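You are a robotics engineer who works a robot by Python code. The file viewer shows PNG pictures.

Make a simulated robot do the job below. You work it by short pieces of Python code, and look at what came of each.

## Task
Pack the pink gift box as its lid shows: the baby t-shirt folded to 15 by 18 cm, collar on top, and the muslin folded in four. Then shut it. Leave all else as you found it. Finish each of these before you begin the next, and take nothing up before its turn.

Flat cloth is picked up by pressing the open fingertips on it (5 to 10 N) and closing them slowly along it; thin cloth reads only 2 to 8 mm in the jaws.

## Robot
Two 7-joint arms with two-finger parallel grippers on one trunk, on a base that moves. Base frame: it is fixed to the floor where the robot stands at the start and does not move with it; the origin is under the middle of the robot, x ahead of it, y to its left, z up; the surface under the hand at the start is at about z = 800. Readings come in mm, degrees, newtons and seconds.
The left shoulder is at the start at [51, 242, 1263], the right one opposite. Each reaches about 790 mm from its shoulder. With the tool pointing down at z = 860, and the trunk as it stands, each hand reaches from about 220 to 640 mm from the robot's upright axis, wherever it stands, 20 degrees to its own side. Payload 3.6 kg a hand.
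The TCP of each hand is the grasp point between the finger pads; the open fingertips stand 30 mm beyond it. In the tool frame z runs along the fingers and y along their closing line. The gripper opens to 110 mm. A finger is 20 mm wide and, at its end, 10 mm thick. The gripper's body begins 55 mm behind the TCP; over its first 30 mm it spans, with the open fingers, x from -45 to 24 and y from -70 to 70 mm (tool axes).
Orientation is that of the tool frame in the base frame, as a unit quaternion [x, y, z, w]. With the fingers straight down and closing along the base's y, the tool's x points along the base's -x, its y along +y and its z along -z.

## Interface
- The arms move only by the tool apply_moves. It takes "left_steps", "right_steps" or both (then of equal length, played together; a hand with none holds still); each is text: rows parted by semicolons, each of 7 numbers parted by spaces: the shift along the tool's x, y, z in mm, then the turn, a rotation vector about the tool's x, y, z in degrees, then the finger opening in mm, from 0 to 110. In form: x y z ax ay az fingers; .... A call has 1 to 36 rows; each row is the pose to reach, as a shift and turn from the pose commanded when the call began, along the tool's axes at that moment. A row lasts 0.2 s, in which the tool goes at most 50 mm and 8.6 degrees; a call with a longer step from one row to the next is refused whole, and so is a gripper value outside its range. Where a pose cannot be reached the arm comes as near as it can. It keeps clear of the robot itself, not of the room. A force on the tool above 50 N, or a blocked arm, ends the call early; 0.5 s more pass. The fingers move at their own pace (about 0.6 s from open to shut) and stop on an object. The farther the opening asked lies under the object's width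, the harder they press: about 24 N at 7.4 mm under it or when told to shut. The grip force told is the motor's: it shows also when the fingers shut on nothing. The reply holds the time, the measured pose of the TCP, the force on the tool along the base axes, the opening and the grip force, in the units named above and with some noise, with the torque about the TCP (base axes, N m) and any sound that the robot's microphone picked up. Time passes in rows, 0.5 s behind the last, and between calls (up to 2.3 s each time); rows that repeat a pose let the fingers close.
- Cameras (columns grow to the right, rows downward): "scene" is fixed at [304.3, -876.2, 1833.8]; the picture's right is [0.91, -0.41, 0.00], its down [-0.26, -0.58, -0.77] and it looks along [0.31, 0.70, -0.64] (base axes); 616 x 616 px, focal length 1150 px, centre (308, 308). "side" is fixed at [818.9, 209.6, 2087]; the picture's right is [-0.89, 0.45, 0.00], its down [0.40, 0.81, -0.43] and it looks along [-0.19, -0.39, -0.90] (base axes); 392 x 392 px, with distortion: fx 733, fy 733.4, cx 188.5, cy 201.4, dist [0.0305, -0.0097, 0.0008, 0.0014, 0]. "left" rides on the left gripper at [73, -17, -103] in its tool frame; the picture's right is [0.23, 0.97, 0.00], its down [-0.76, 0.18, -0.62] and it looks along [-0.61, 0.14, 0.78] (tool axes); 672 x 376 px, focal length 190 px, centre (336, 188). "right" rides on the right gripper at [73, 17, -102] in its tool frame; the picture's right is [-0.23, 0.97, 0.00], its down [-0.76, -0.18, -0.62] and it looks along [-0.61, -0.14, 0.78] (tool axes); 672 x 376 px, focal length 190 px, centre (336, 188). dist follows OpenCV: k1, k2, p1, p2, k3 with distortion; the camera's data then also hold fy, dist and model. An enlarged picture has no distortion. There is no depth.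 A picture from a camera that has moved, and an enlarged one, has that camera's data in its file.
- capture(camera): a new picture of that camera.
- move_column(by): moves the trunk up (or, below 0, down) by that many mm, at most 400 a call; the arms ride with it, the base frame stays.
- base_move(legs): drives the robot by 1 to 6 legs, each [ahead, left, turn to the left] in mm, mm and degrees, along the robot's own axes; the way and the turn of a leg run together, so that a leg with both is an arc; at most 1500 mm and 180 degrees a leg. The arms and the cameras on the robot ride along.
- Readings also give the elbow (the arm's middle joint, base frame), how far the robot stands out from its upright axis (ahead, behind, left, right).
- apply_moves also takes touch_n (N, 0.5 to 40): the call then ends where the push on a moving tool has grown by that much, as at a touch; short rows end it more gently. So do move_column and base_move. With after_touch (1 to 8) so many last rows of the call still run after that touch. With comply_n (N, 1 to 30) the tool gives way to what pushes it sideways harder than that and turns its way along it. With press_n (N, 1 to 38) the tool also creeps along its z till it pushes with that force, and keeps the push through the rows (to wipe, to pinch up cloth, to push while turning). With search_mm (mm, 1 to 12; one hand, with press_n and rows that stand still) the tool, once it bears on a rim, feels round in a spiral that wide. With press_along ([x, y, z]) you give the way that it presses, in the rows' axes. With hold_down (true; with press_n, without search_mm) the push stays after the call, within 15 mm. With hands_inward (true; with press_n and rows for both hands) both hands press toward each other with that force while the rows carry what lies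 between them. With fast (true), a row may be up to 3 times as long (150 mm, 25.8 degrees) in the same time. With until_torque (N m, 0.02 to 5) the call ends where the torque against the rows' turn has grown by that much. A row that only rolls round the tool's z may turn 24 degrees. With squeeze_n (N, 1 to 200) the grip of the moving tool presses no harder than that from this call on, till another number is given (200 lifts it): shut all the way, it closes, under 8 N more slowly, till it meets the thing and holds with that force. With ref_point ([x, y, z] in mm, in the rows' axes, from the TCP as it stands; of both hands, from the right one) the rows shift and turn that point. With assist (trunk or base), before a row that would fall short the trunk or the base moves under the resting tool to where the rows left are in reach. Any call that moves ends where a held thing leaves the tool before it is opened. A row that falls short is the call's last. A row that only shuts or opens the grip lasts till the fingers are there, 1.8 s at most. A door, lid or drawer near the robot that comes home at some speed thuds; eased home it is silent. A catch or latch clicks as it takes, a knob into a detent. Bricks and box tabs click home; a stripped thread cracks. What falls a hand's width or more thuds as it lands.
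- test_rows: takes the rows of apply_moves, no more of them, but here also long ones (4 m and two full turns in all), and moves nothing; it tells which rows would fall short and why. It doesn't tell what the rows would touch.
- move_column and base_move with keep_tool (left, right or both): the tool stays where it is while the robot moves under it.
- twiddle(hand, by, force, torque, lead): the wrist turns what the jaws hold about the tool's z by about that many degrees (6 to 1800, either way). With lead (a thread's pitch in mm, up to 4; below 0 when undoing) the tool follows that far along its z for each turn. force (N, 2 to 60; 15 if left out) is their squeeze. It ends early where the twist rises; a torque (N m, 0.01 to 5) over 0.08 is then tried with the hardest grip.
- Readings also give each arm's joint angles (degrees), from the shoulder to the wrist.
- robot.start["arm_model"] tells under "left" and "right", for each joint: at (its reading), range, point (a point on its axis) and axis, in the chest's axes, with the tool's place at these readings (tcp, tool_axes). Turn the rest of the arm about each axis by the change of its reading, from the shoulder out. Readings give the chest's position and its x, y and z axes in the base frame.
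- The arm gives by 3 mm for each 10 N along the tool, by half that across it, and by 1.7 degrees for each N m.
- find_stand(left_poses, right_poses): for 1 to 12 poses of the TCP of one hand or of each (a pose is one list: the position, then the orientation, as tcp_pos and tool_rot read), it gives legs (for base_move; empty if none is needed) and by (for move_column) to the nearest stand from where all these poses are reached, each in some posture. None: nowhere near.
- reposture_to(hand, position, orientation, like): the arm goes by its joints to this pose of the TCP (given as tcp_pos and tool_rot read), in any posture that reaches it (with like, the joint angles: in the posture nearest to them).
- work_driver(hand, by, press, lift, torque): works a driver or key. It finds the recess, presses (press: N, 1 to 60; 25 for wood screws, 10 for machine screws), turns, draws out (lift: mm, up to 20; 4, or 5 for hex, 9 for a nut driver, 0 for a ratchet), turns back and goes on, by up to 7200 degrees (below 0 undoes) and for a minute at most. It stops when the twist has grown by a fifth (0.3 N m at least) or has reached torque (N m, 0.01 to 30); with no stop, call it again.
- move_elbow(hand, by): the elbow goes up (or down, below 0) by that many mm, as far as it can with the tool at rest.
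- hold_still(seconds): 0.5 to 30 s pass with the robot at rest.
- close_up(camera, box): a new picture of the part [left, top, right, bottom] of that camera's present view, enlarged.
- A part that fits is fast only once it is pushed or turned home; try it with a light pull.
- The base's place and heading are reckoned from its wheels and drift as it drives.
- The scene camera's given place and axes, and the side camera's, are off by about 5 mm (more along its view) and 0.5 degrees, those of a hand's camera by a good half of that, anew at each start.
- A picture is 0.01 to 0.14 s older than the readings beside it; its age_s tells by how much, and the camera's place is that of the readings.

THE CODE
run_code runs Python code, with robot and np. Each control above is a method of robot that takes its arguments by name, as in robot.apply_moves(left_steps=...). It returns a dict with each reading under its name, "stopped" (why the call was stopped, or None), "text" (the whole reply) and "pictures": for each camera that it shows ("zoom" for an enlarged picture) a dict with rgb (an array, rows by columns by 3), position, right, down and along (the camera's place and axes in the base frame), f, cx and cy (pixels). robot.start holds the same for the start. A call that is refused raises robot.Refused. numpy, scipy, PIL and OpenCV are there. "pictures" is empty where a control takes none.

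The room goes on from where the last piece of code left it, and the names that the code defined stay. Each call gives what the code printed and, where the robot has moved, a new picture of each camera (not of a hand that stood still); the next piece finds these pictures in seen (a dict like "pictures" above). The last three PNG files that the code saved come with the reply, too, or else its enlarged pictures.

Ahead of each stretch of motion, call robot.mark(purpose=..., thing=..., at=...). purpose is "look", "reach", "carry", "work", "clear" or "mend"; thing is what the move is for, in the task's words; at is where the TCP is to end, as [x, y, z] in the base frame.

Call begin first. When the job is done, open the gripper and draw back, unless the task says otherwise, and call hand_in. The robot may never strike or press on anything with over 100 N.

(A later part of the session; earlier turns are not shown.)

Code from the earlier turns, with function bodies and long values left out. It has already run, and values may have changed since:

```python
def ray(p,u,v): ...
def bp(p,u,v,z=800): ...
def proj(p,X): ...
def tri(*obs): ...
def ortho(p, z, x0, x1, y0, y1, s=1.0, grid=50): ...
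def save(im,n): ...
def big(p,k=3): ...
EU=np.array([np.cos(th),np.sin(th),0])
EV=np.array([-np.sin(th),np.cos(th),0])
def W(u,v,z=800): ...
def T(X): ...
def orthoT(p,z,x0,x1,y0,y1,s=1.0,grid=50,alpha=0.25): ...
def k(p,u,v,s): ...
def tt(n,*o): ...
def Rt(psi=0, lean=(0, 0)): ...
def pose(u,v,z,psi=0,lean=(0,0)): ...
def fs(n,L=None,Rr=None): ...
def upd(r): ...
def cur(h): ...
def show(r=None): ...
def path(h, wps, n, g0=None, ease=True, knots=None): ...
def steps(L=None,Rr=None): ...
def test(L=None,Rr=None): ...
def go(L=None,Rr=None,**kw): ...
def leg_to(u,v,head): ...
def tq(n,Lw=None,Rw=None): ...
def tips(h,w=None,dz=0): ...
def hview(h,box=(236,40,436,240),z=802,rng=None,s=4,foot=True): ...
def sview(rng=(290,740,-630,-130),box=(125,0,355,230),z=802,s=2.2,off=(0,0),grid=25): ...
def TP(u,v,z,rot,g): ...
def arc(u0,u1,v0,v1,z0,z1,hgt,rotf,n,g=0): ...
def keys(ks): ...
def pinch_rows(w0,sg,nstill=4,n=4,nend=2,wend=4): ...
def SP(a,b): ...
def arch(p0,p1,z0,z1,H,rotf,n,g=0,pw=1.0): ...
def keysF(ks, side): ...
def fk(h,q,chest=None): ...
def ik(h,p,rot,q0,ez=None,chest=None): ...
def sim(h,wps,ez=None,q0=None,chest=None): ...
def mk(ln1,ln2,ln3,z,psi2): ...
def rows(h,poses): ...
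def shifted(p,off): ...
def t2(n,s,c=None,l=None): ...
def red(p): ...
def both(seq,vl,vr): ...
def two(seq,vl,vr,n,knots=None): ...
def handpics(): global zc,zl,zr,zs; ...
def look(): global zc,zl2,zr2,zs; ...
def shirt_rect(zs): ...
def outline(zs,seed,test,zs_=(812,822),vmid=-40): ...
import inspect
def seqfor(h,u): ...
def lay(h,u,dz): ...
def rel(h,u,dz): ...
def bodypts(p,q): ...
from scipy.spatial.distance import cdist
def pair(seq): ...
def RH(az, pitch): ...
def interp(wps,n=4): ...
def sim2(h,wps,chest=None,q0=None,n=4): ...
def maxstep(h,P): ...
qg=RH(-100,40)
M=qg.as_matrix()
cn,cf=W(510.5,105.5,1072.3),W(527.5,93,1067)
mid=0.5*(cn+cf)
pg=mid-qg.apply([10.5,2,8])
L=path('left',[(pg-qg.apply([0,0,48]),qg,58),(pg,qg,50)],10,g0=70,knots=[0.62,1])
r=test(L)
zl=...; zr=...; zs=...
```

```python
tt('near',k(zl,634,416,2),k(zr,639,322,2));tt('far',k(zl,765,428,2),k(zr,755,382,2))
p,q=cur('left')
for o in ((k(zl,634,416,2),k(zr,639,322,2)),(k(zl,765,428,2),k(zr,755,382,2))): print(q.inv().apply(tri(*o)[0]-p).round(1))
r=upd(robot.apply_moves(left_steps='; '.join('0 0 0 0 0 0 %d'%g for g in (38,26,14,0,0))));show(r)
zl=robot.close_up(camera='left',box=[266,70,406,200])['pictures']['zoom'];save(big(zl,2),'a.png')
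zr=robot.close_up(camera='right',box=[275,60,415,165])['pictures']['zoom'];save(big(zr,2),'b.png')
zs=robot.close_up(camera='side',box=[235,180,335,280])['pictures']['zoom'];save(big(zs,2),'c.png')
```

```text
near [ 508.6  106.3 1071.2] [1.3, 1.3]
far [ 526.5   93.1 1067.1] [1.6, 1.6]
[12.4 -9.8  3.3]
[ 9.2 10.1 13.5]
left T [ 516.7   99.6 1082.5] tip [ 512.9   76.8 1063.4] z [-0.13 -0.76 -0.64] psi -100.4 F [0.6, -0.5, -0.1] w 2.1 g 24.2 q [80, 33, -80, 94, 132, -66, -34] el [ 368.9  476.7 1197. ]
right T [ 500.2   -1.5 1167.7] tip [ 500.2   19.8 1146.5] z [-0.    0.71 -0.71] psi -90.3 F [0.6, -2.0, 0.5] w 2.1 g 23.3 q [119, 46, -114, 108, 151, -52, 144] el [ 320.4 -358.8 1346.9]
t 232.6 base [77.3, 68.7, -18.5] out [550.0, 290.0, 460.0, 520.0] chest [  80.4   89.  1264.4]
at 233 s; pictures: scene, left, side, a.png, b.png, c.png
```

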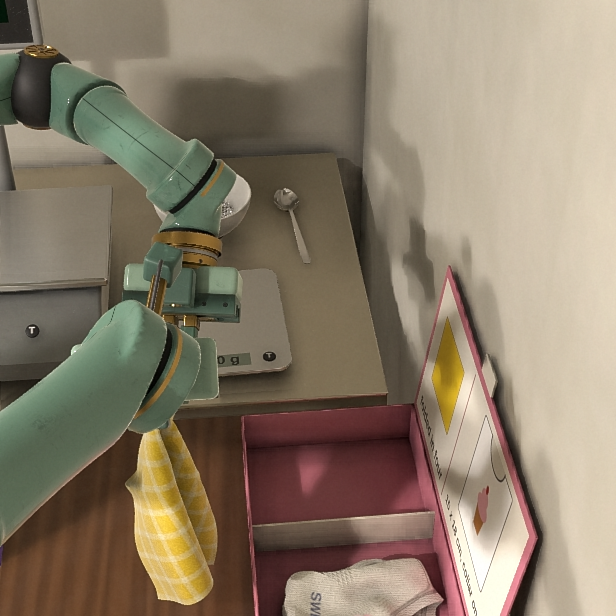

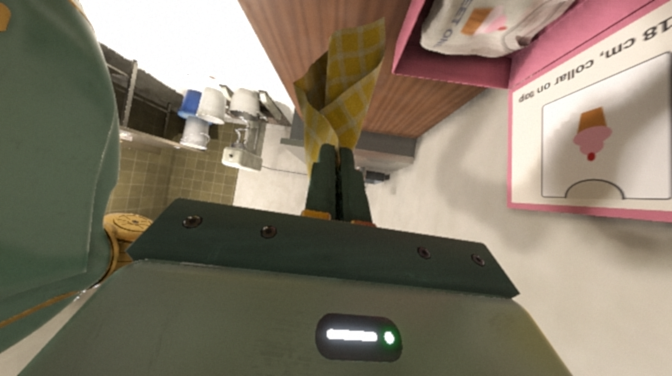

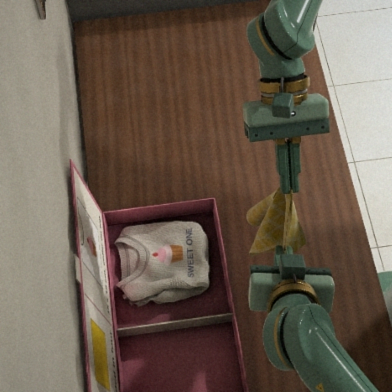

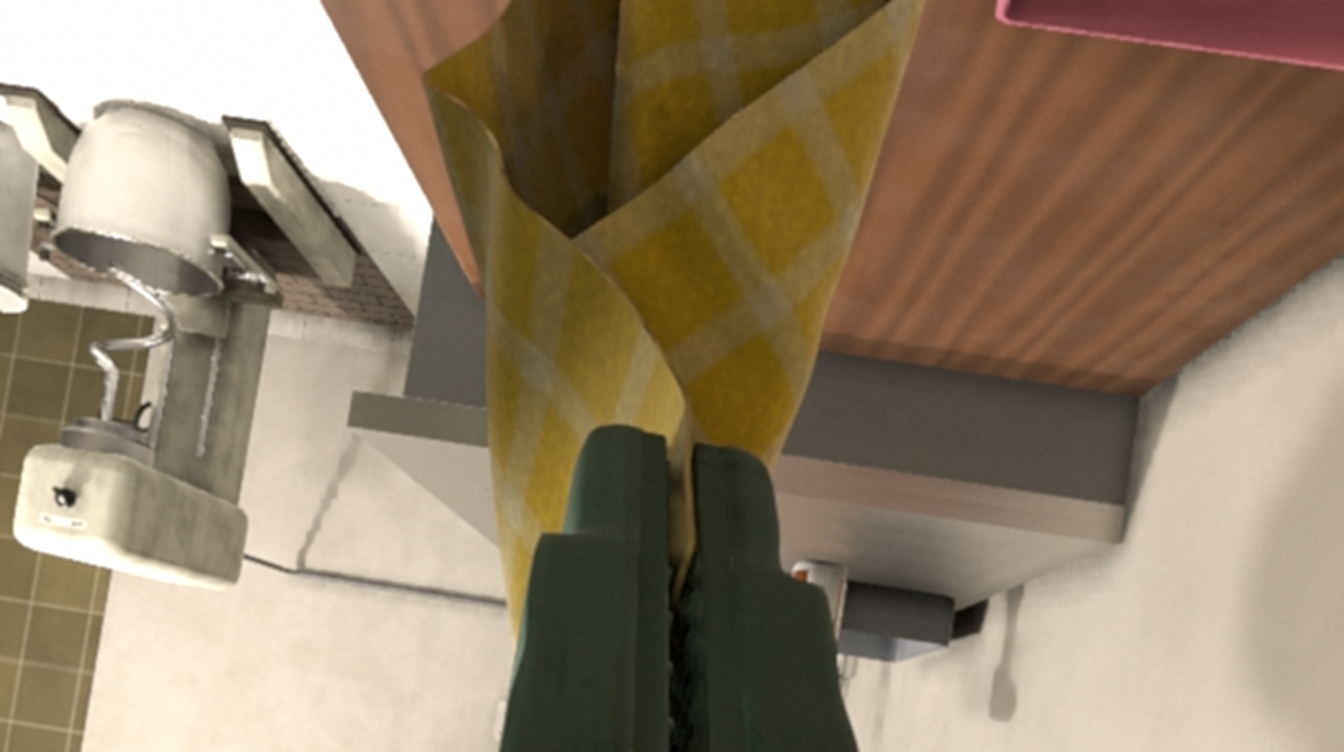

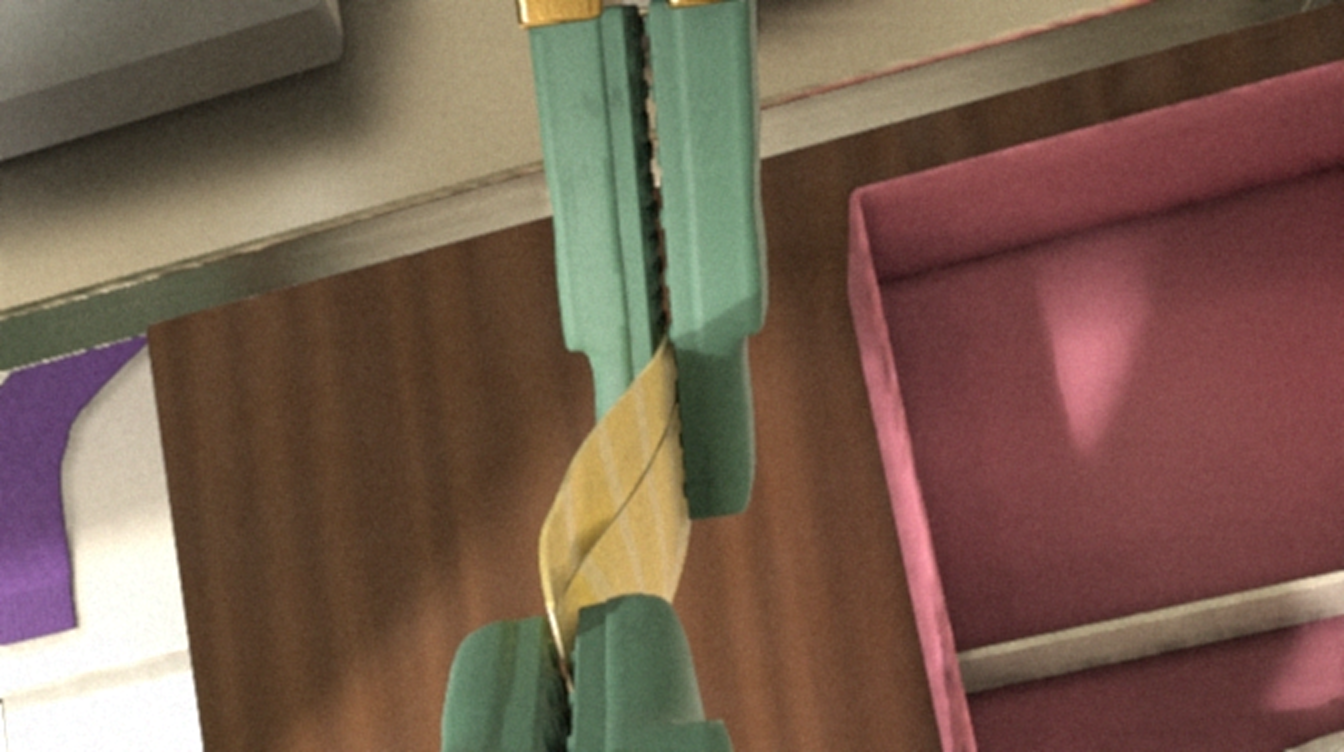

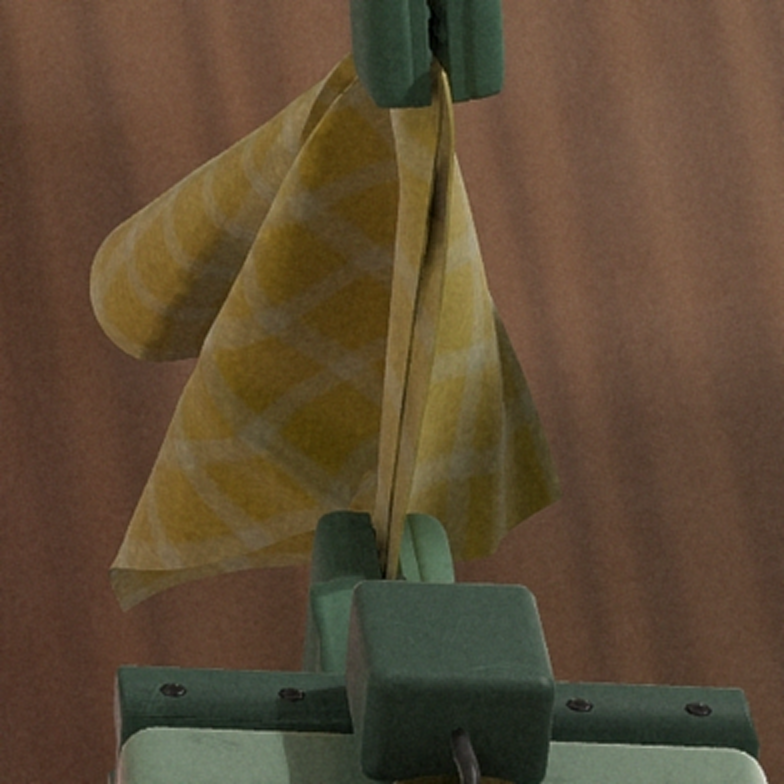

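```python
RP=[((x,0,z),(30-15-(30-z),15-x)) for x in (10,-10) for z in (30,17)]     # tool point, material (from fold, from top edge)
LP=[((x,0,z),(114+x,z-8)) for x in (10,-10) for z in (30,14)]
def strain(l,r):
    return max(np.linalg.norm(l[0]+l[1].apply(a)-r[0]-r[1].apply(b))-np.hypot(ma[0]-mb[0],ma[1]-mb[1]) for a,ma in LP for b,mb in RP)
print('now',round(strain(cur('left'),cur('right')),1))
def H2(u,z,vm,psi,rlv,llv,lu,sp,g=0,dz=7):
    return TP(u,vm+sp/2,z,Rt(-90,(lu,llv)),g),TP(u,vm-sp/2,z+dz,Rt(psi,(lu,rlv)),g)
cands={'hang':H2(545,1110,177,-85,-50,0,-8,95),'hang2':H2(545,1110,177,-75,-45,5,-8,95),'in':H2(640,1040,177,-70,-45,5,-20,95),'turn':H2(755,897,177,-45,-35,5,-35,95),'turn2':H2(755,897,177,-30,-25,8,-38,95),'back':H2(690,875,177,-15,-15,8,-25,95),'end':H2(635,818,177,0,-8,8,-12,95,dz=0)}
for n,(a,b) in cands.items(): print(n,round(strain(a,b),1),round(cdist(bodypts(a[0],a[1]),bodypts(b[0],b[1])).min()))
ks=['hang2','in','turn','back','end']
tq('all',[cands[n][0] for n in ks],[cands[n][1] for n in ks])
print('L');sim2('left',[cur('left')+(0,)]+[cands[n][0] for n in ks]);print('R');sim2('right',[cur('right')+(0,)]+[cands[n][1] for n in ks])
```

```text
now 3.4
hang 2.4 99
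hang2 3.9 92
in 4.1 92
turn 4.1 58
turn2 3.6 36
back 0.8 21
end 0.4 6
all -> every row is in reach
L
[ 512.9   76.8 1063.4] [ 80  33 -80  94 133 -66 -34] err 0.0 elbow [ 368.7  476.6 1196.5]
[ 545.   224.5 1110. ] [ 111   35 -100  100  126  -95    3] err 0.0 elbow [ 360.8  488.9 1332.9]
[ 640.   224.5 1040. ] [ 99  31 -99  88 102 -81  -7] err 0.0 elbow [ 382.   465.4 1277.9]
[755.  224.5 897. ] [  80   15 -101   50   75  -47  -25] err 0.0 elbow [ 396.5  382.1 1177.6]
[690.  224.5 875. ] [  80   22 -101   64   82  -54  -22] err 0.0 elbow [ 387.1  422.2 1178.9]
[635.  224.5 818. ] [  75   21 -101   61   94  -60  -28] err 0.0 elbow [ 381.3  414.  1154.3]
R
[ 500.2   19.8 1146.5] [ 119   46 -114  107  151  -52  144] err 0.0 elbow [ 320.9 -358.3 1347.1]
[ 545.   129.5 1117. ] [ 113   27 -113   98  133  -35  137] err 0.0 elbow [ 379.4 -269.3 1343.6]
[ 640.   129.5 1047. ] [ 100   21 -112   81  122  -27  122] err 0.0 elbow [ 401.  -238.3 1280. ]
[755.  129.5 904. ] [ 73  -6 -92  19 122 -29  56] err 0.0 elbow [ 384.9  -88.3 1149.2]
[690.  129.5 882. ] [  85   -5 -120   43  102  -42   83] err 0.0 elbow [ 401.8  -98.9 1197.4]
[635.  129.5 818. ] [  76  -13 -115   27  112  -58   59] err 0.0 elbow [ 376.7  -55.  1152.7]
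at 233 s; pictures: scene, side
```

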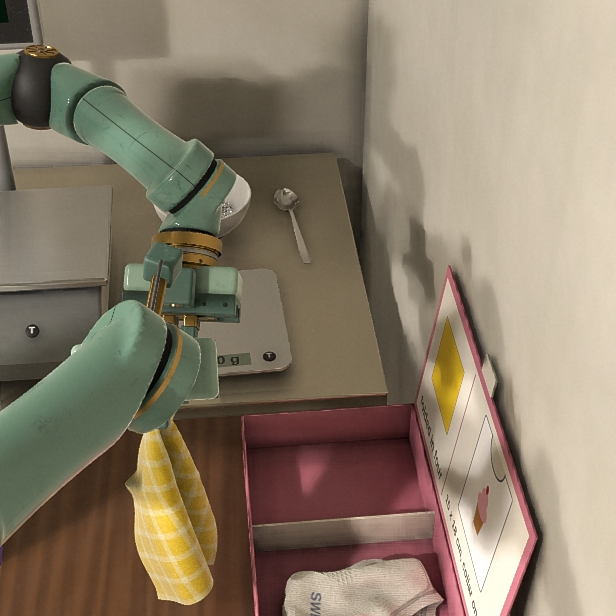

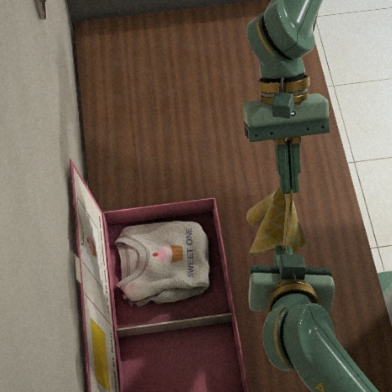

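```python
def fit(Ls,Rs,tgt=2.5,share=0.0):
    Lo,Ro=[],[]
    for l,r in zip(Ls,Rs):
        lp,rp=np.array(l[0]),np.array(r[0])
        for _ in range(4):
            d=lp+l[1].apply([0,0,22])-rp-r[1].apply([0,0,24]);d/=np.linalg.norm(d)
            e=strain((lp,l[1]),(rp,r[1]))-tgt
            lp=lp-(1-share)*e*d;rp=rp+share*e*d
        Lo.append((lp,l[1],l[2]));Ro.append((rp,r[1],r[2]))
    return Lo,Ro
a,b=H2(540,1112,176,-80,-50,3,-8,94)
L,Rr=fit(path('left',[a],14,g0=0),path('right',[b],14,g0=0),2.5)
print(maxstep('left',L),maxstep('right',Rr),T(L[-1][0]+30*L[-1][1].as_matrix()[:,2]))
r=test(L,Rr)
if 'every row' in r['text']:
    robot.mark(purpose='carry',thing='muslin',at=L[-1][0].tolist())
    go(L,Rr)
    zl=robot.close_up(camera='left',box=[216,40,516,260])['pictures']['zoom']
    zr=robot.close_up(camera='right',box=[216,20,516,240])['pictures']['zoom']
    save(big(zl,2),'a.png');save(big(zr,2),'b.png')
    zc=robot.close_up(camera='scene',box=[90,290,370,570])['pictures']['zoom'];save(big(zc,2),'c.png')
```

```text
[13.7  4.5] [10.7  1.4] [ 540.   223.6 1112. ]
TEST: every row is in reach
left T [ 536.5  224.7 1142.1] tip [ 540.6  223.3 1112.4] z [ 0.14 -0.05 -0.99] psi -90.2 F [0.1, -0.9, -0.5] w 2.1 g 24.2 q [113, 34, -101, 101, 128, -97, 5] el [ 362.5  482.  1341.1]
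right T [ 536.3  106.8 1137.7] tip [ 539.9  129.7 1118.7] z [ 0.12  0.76 -0.63] psi -70.3 F [1.4, -1.7, 0.8] w 2.1 g 23.7 q [110, 30, -111, 101, 134, -31, 138] el [ 376.7 -284.1 1328.1]
t 235.9 base [77.3, 68.7, -18.5] out [540.0, 290.0, 460.0, 450.0] chest [  80.5   89.1 1264.3]
at 237 s; pictures: scene, right, left, side, a.png, b.png, c.png
```

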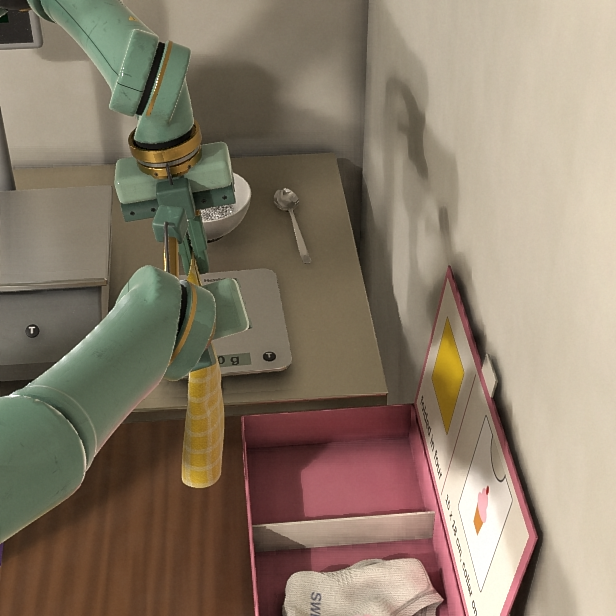

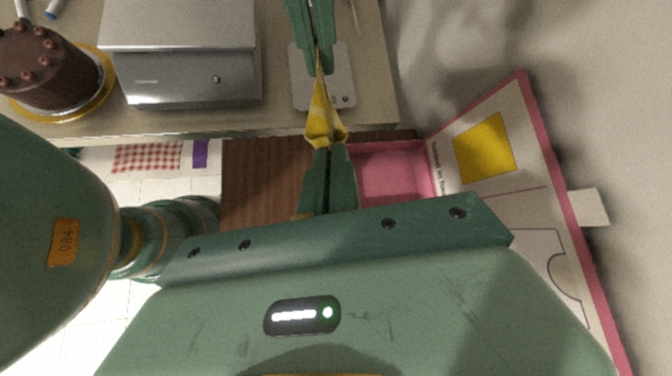

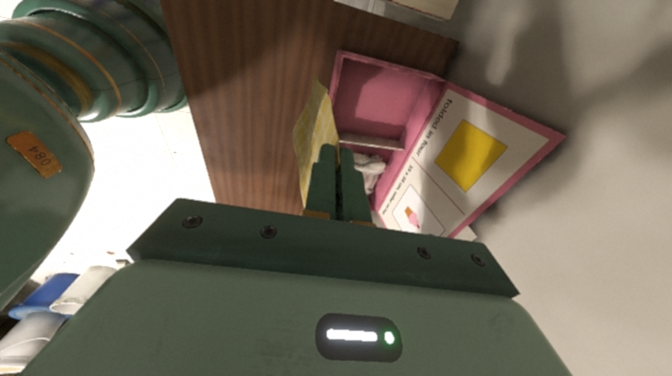

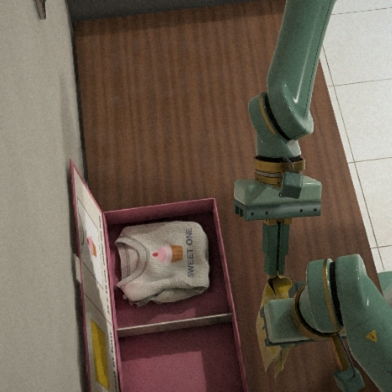

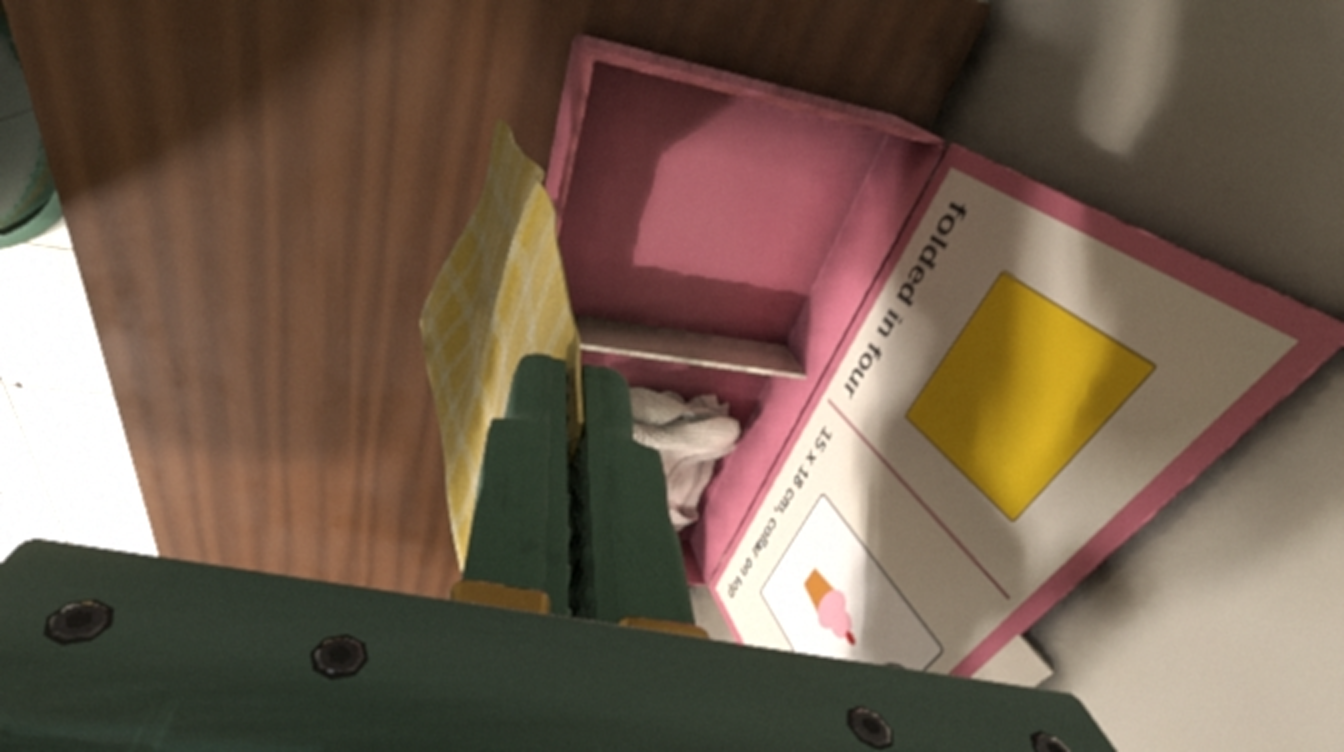

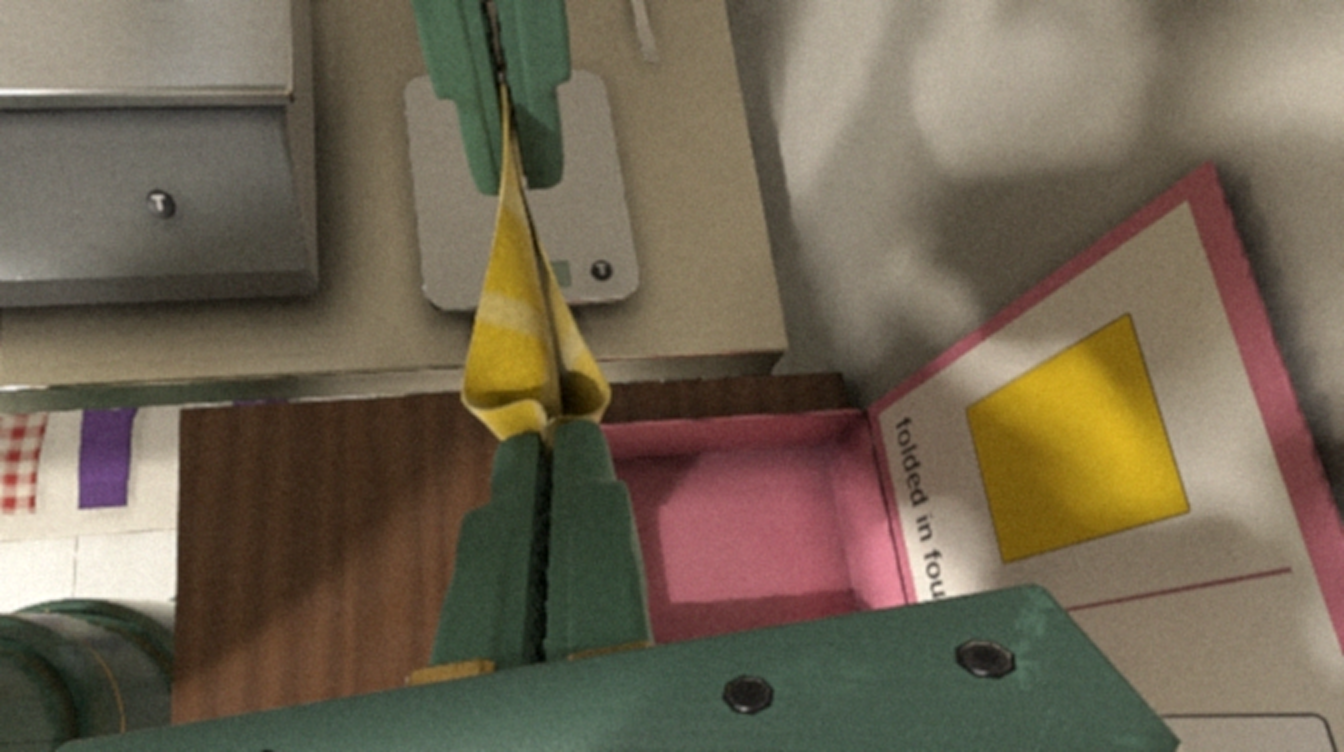

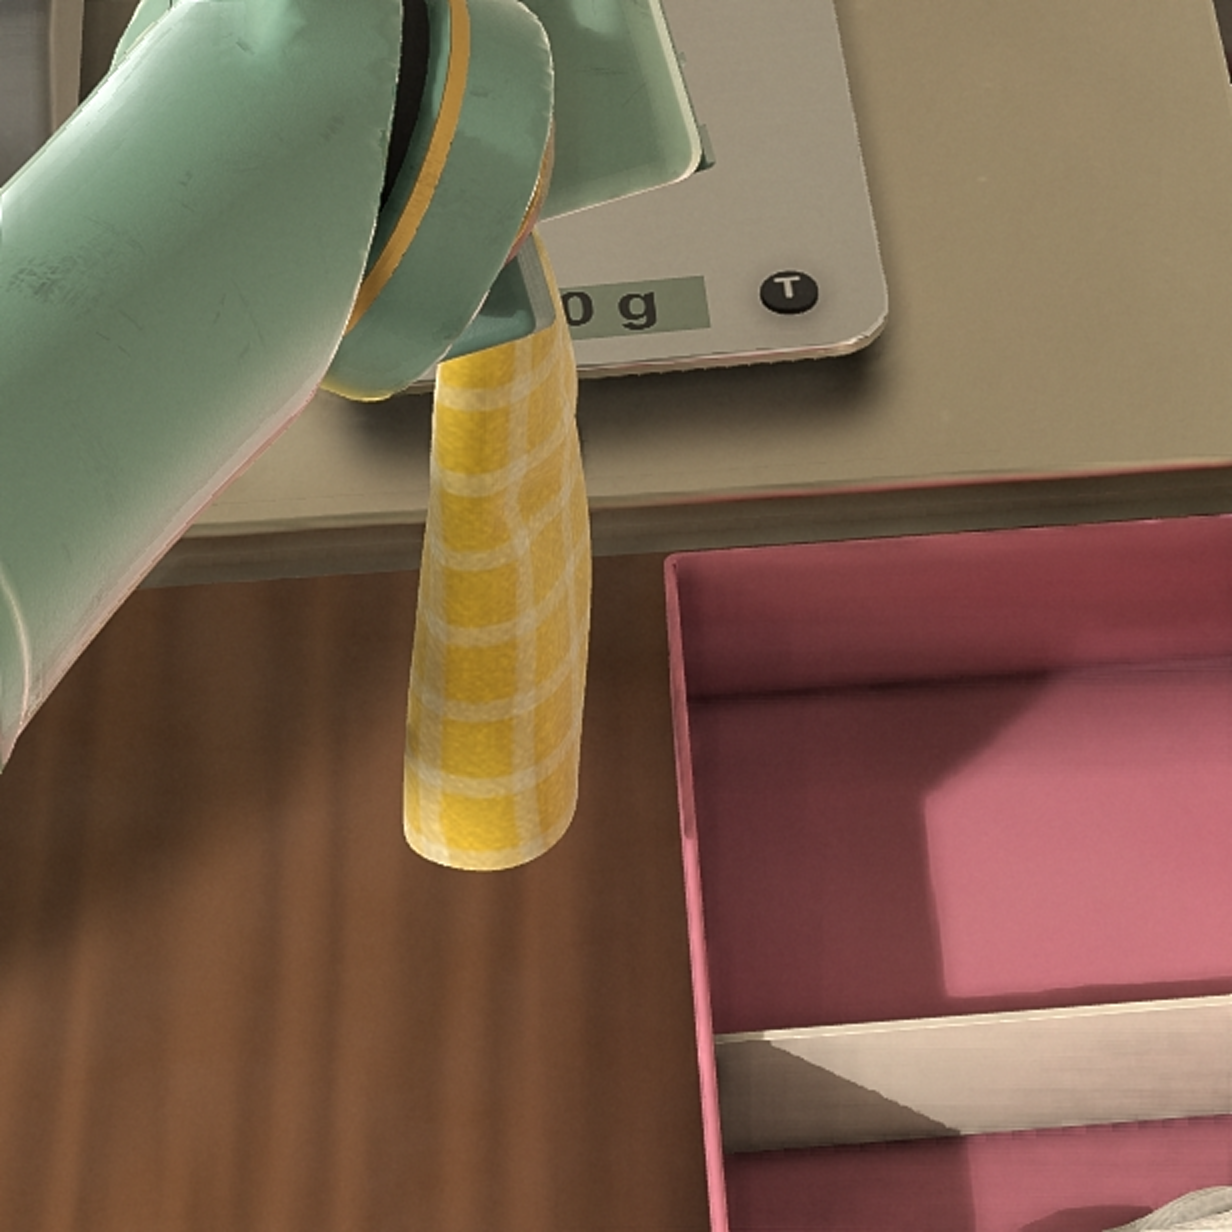

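```python
zs=robot.close_up(camera='side',box=[232,262,322,392])['pictures']['zoom'];save(big(zs,2),'a.png')
zl2=robot.close_up(camera='left',box=[270,40,450,170])['pictures']['zoom'];save(big(zl2,2),'b.png')
o1=orthoT(zl2,854,560,820,80,270,3,10,0.12);o2=orthoT(zl2,848,560,820,80,270,3,10,0.12)
save(np.hstack([o1,o2]),'c.png')
# lower end of the tube from the scene camera, on the plane u=535
o,d=ray(*k(zc,490,870,2))
for v in (100,110,120,130): s=(v-o@EV)/(d@EV);print(T(o+s*d))
```

```text
[532.3 100.  894.9]
[531.9 110.  883.7]
[531.5 120.  872.4]
[531.1 130.  861.2]
at 237 s; pictures: a.png, b.png, c.png
```

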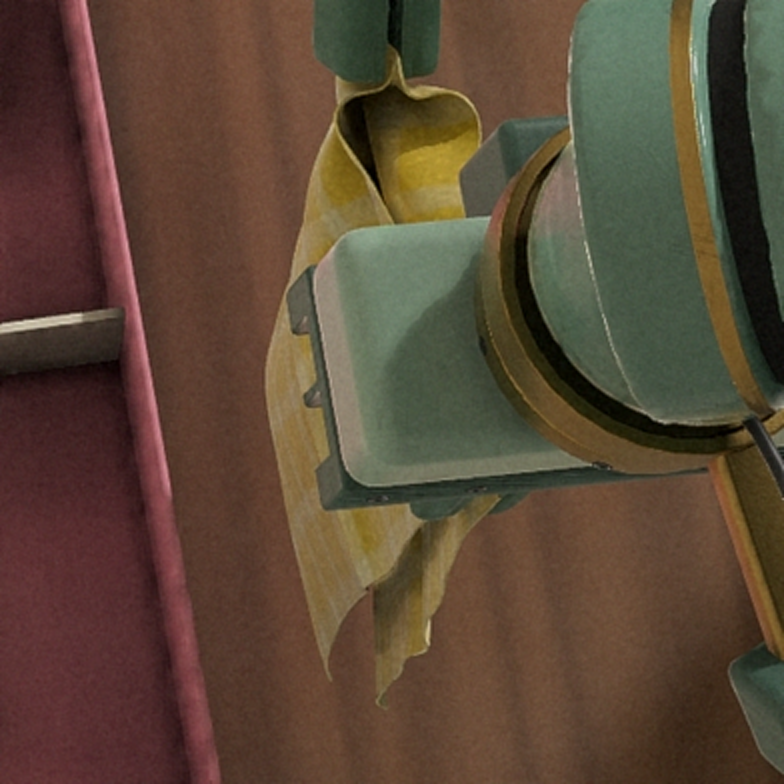

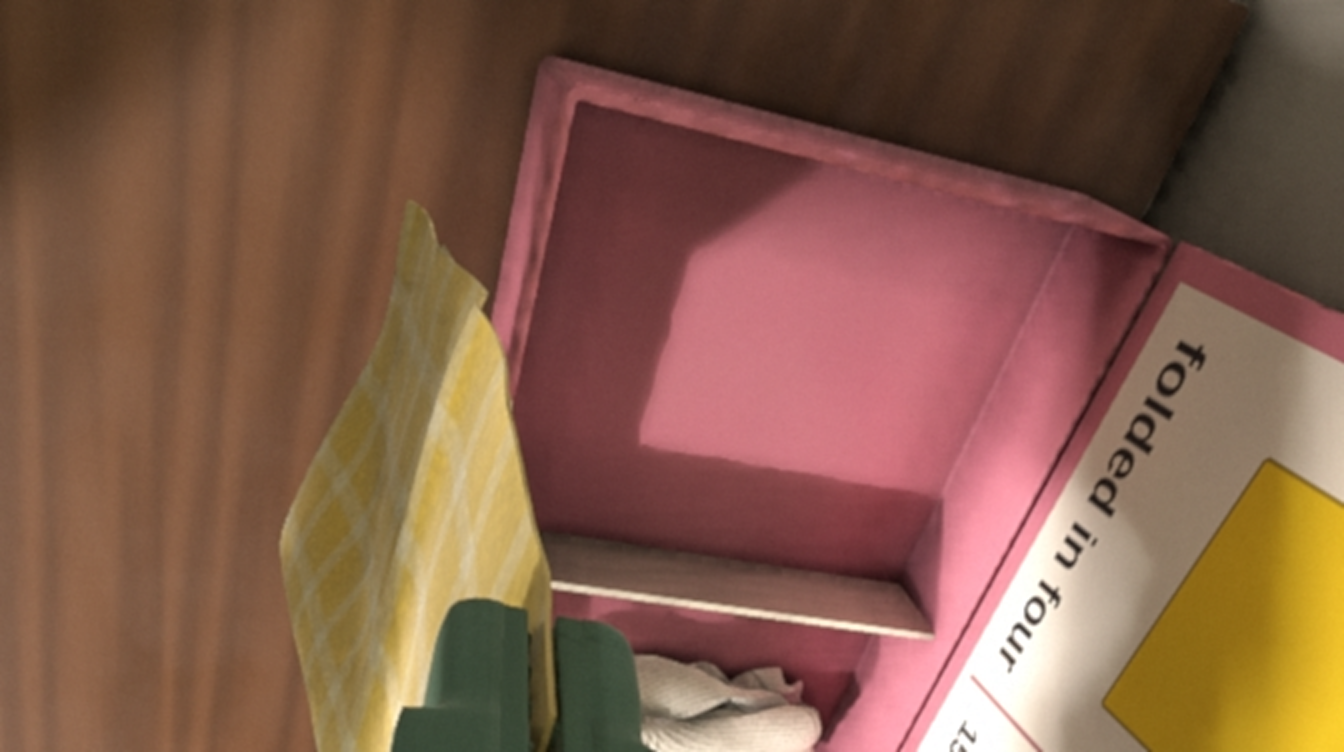

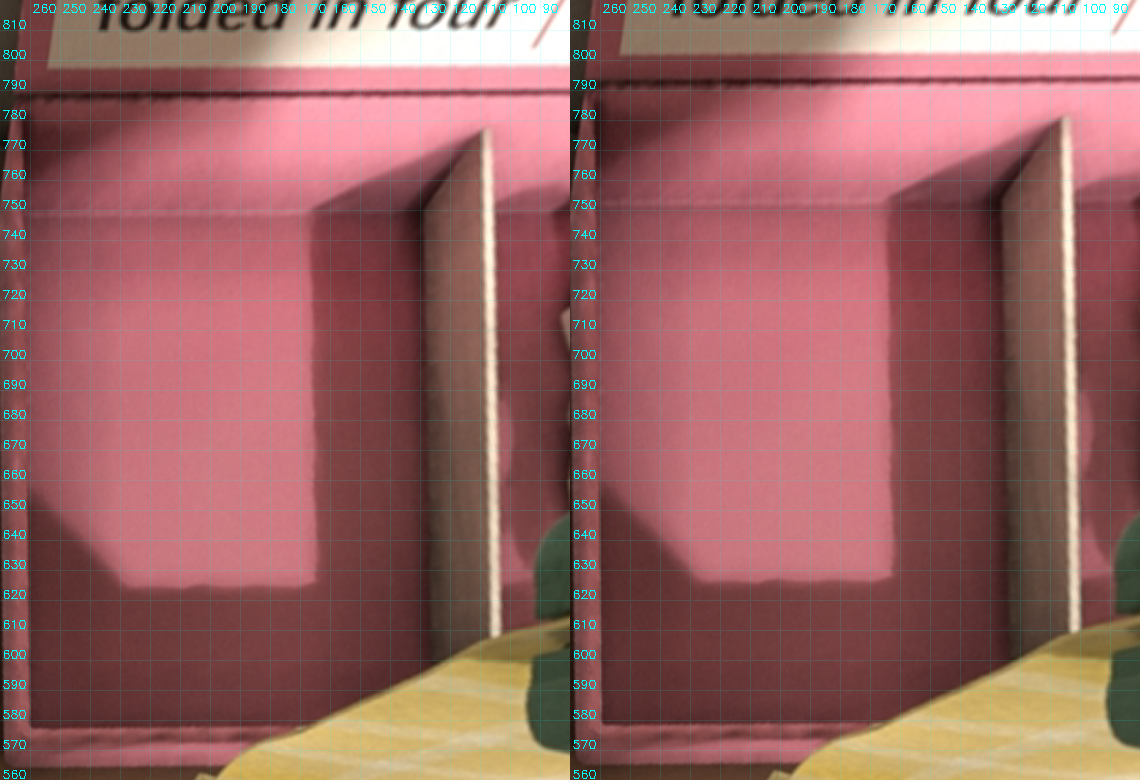

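```python
pc=seen['scene'];psd=seen['side']
zc3=robot.close_up(camera='scene',box=[230,385,470,565])['pictures']['zoom'];save(big(zc3,2),'a.png')
zr2=robot.close_up(camera='right',box=[330,120,460,215])['pictures']['zoom'];save(big(zr2,2),'b.png')
tt('strip corner A',k(zl2,412,200,2),k(zs,383,708,2));tt('strip corner B',k(zl2,440,243,2),k(zs,331,682,2))
tt('divider far top',k(zl2,932,637,2),k(pc,434,513,1))
tt('front left top',k(zl2,552,80,2),k(pc,243,417,1))
tt('back left top',k(zl2,1170,247,2),k(pc,414,406,1))
for z in (803,): print('floor: divider far foot',T(bp(*k(zl2,903,582,2),z)),'divider near foot',T(bp(*k(zl2,545,535,2),z)))
print('scene divider foot',T(bp(pc,256,549,803)),T(bp(pc,430,540,803)),'left foot',T(bp(pc,250,450,803)),T(bp(pc,408,438,803)))
```

```text
strip corner A [532.7 224.5 874.5] [4.1, 4.1]
strip corner B [543.7 212.4 860.6] [3.7, 3.7]
divider far top [791.2  95.7 830.3] [1.8, 1.8]
front left top [578.2 261.8 833.7] [5.7, 5.7]
back left top [796.3 260.7 837. ] [2.4, 2.4]
floor: divider far foot [784.  107.1 803. ] divider near foot [613.4 101.1 803. ]
scene divider foot [587.7  85.  803. ] [784.   78.7 803. ] left foot [589.8 236.6 803. ] [785.2 237.8 803. ]
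at 237 s; pictures: a.png, b.png
```

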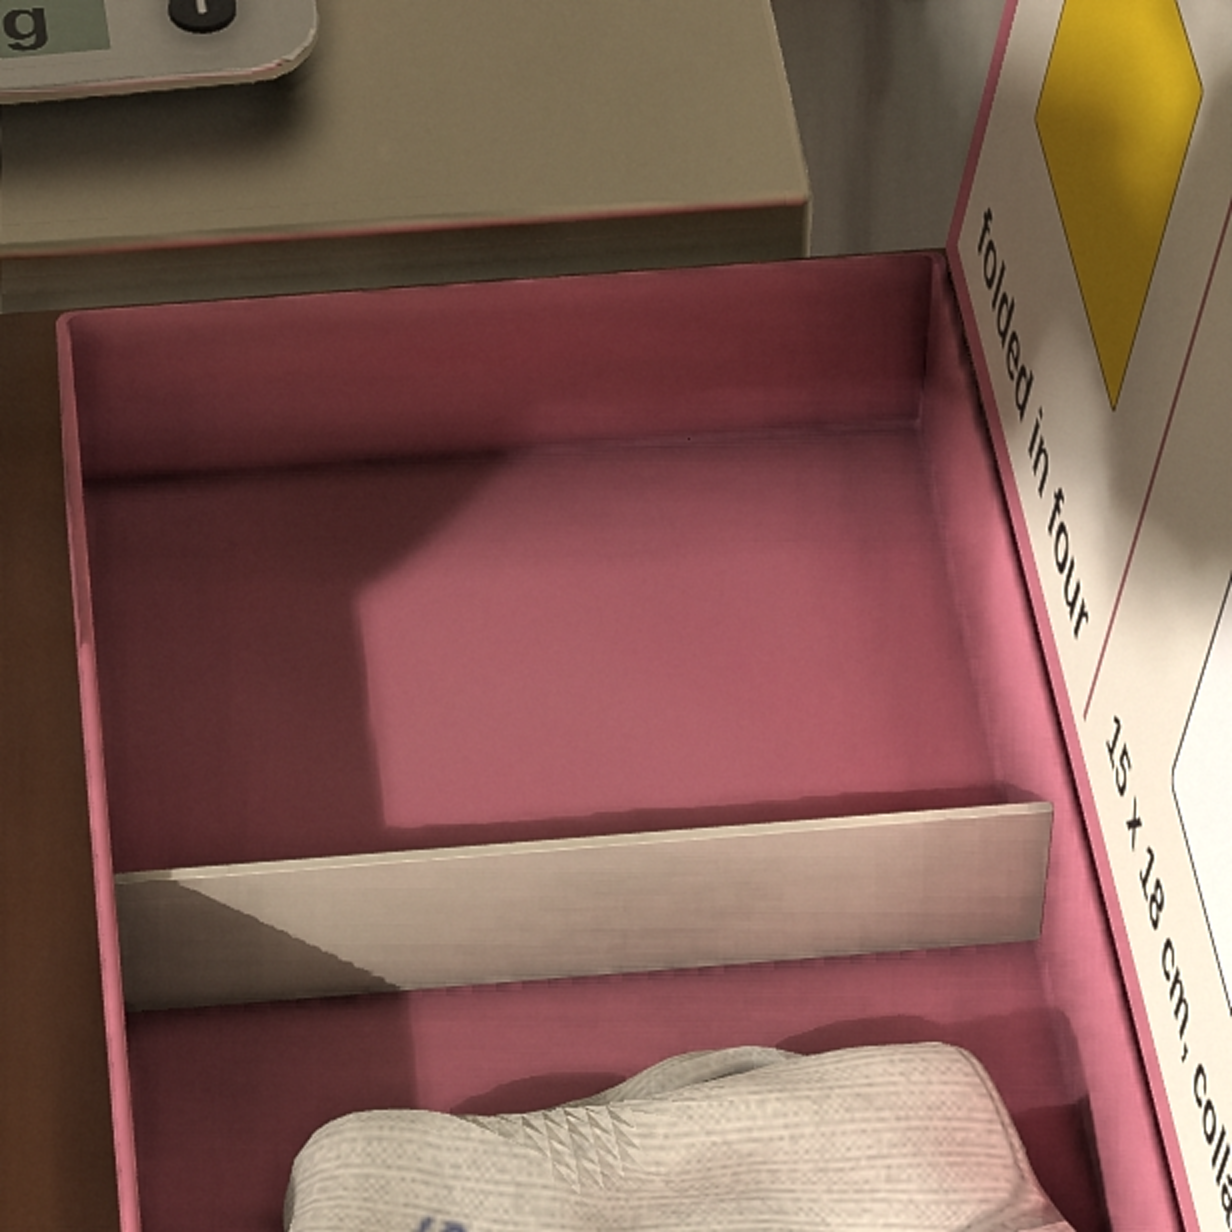

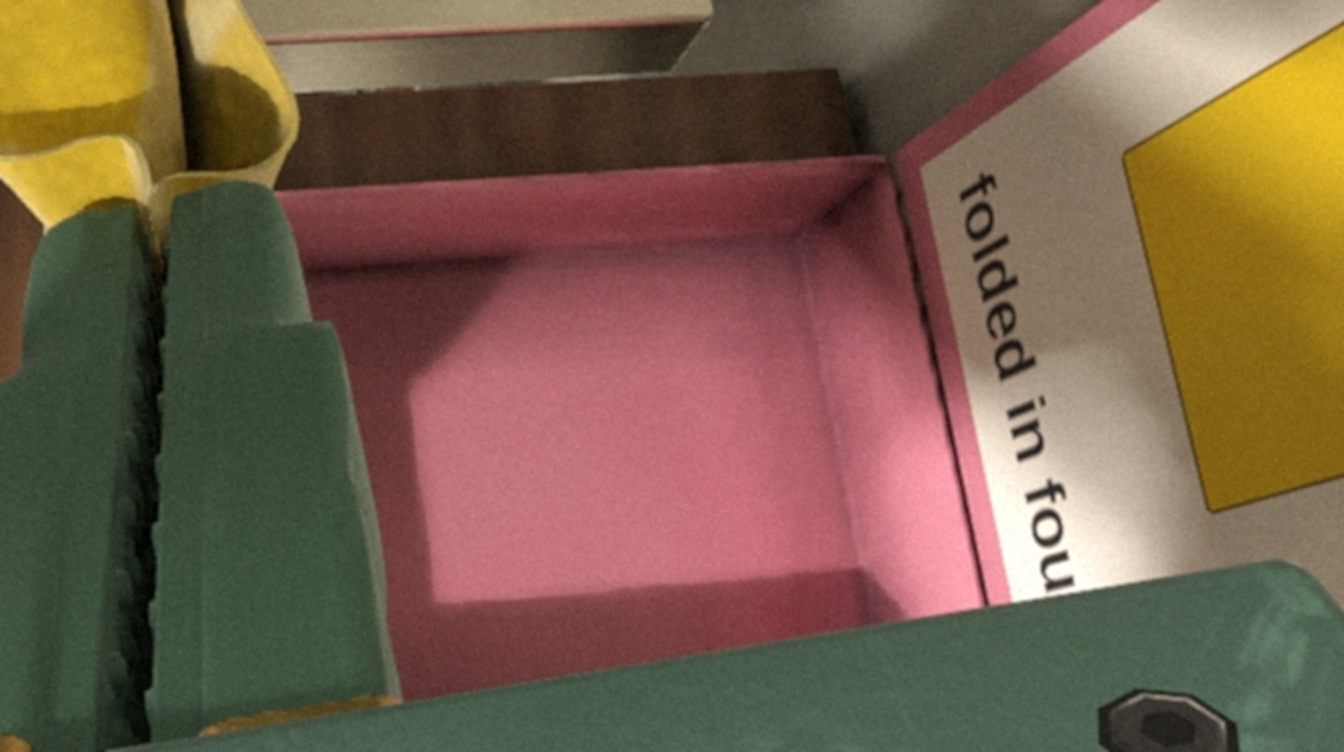

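```python
def cam_at(h,pos,rot):
    p0,q0=cur(h);c=seen[h];dq=rot*q0.inv()
    d=dict(c);d['position']=pos+dq.apply(np.array(c['position'])-p0)
    for n in ('right','down','along'): d[n]=dq.apply(c[n])
    return d
c1=cam_at('left',W(537.3,92.5,855.9),Rt(179.9));c2=cam_at('left',W(542.6,188.3,837.4),Rt(179.6,(0,24.5)));c3=cam_at('left',W(541.7,201,868.4),Rt(-179.7,(0,11.5)));c4=cam_at('left',W(541,35,963.5),Rt(-179.8))
tt('divider near top',(c1,343,98),(c2,466,128),(c3,470,126),(c4,282,60))
tt('front left inner top',(c2,184,142),(c3,237,95),(c4,70,12))
print('floor corner left',T(bp(c2,195,88,803)),T(bp(c3,250,75,803)),'divider foot',T(bp(c2,422,108,803)),T(bp(c3,437,108,803)))
print('right cam: left wall foot',T(bp(*k(zr2,310,270,2),803)),T(bp(*k(zr2,800,237,2),803)),'top',T(bp(*k(zr2,290,192,2),852)),T(bp(*k(zr2,882,160,2),852)))
```

```text
divider near top [585.8  99.1 846.5] [0.6, 0.9, 0.5, 1.0]
front left inner top [582.2 259.2 862.5] [0.9, 0.9, 1.8]
floor corner left [581.2 260.8 803. ] [579.9 260.9 803. ] divider foot [585.1  99.6 803. ] [585.4  98.2 803. ]
right cam: left wall foot [611.5 256.6 803. ] [778.8 258.7 803. ] top [598.7 261.9 852. ] [781.8 262.6 852. ]
at 237 s; pictures: none, as the robot has not moved
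```

```python
VM=184
ph1=[(583,1106,VM-2,-80,-50,3,-10),(607,1076,VM,-78,-50,3,-13),(614,1035,VM,-76,-48,3,-15),(640,1020,VM,-73,-47,3,-18),(666,1006,VM,-70,-46,3,-22),(692,984,VM,-66,-45,4,-26),(716,956,VM,-60,-42,4,-30),(738,924,VM,-53,-39,5,-34),(757,893,VM,-45,-36,5,-37)]
P=[H2(*x,93.5) for x in ph1]
kn=np.cumsum([3,2.5,3,1.5,1.5,1.7,1.8,2,2]);kn=kn/kn[-1]
L,Rr=fit(path('left',[p[0] for p in P],28,g0=0,knots=kn),path('right',[p[1] for p in P],28,g0=0,knots=kn),2.5,0.5)
print(maxstep('left',L),maxstep('right',Rr),T(L[-1][0]+30*L[-1][1].as_matrix()[:,2]),T(Rr[-1][0]+30*Rr[-1][1].as_matrix()[:,2]))
r=test(L,Rr)
if 'every row' in r['text']:
    robot.mark(purpose='work',thing='muslin',at=L[-1][0].tolist())
    go(L,Rr)
    zl=robot.close_up(camera='left',box=[136,20,456,240])['pictures']['zoom']
    zr=robot.close_up(camera='right',box=[136,0,456,240])['pictures']['zoom']
    save(np.vstack([big(zl,2),big(zr,2)]),'a.png')
    zs=robot.close_up(camera='side',box=[105,282,255,392])['pictures']['zoom'];save(big(zs,2),'b.png')
    zc=robot.close_up(camera='scene',box=[230,365,470,565])['pictures']['zoom'];save(big(zc,2),'c.png')
```

```text
[17.7  2.3] [17.7  4. ] [757.  230.6 893. ] [757.  137.4 900. ]
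TEST: every row is in reach
left T [738.8 231.9 916.6] tip [756.7 229.3 892.7] z [ 0.6  -0.09 -0.8 ] psi -91.7 F [0.4, -1.4, -0.2] w 2.1 g 24.5 q [79, 16, -99, 52, 70, -46, -24] el [ 393.5  389.9 1170.8]
right T [739.2 119.7 918.8] tip [756.2 136.1 900.2] z [ 0.57  0.54 -0.62] psi -45.6 F [1.9, 0.2, 1.4] w 2.1 g 24.1 q [72, -6, -89, 21, 116, -26, 57] el [ 383.4  -90.  1142. ]
t 242.5 base [77.3, 68.7, -18.5] out [720.0, 290.0, 370.0, 300.0] chest [  81.1   89.  1263.2]
at 243 s; pictures: scene, right, left, side, a.png, b.png, c.png
```

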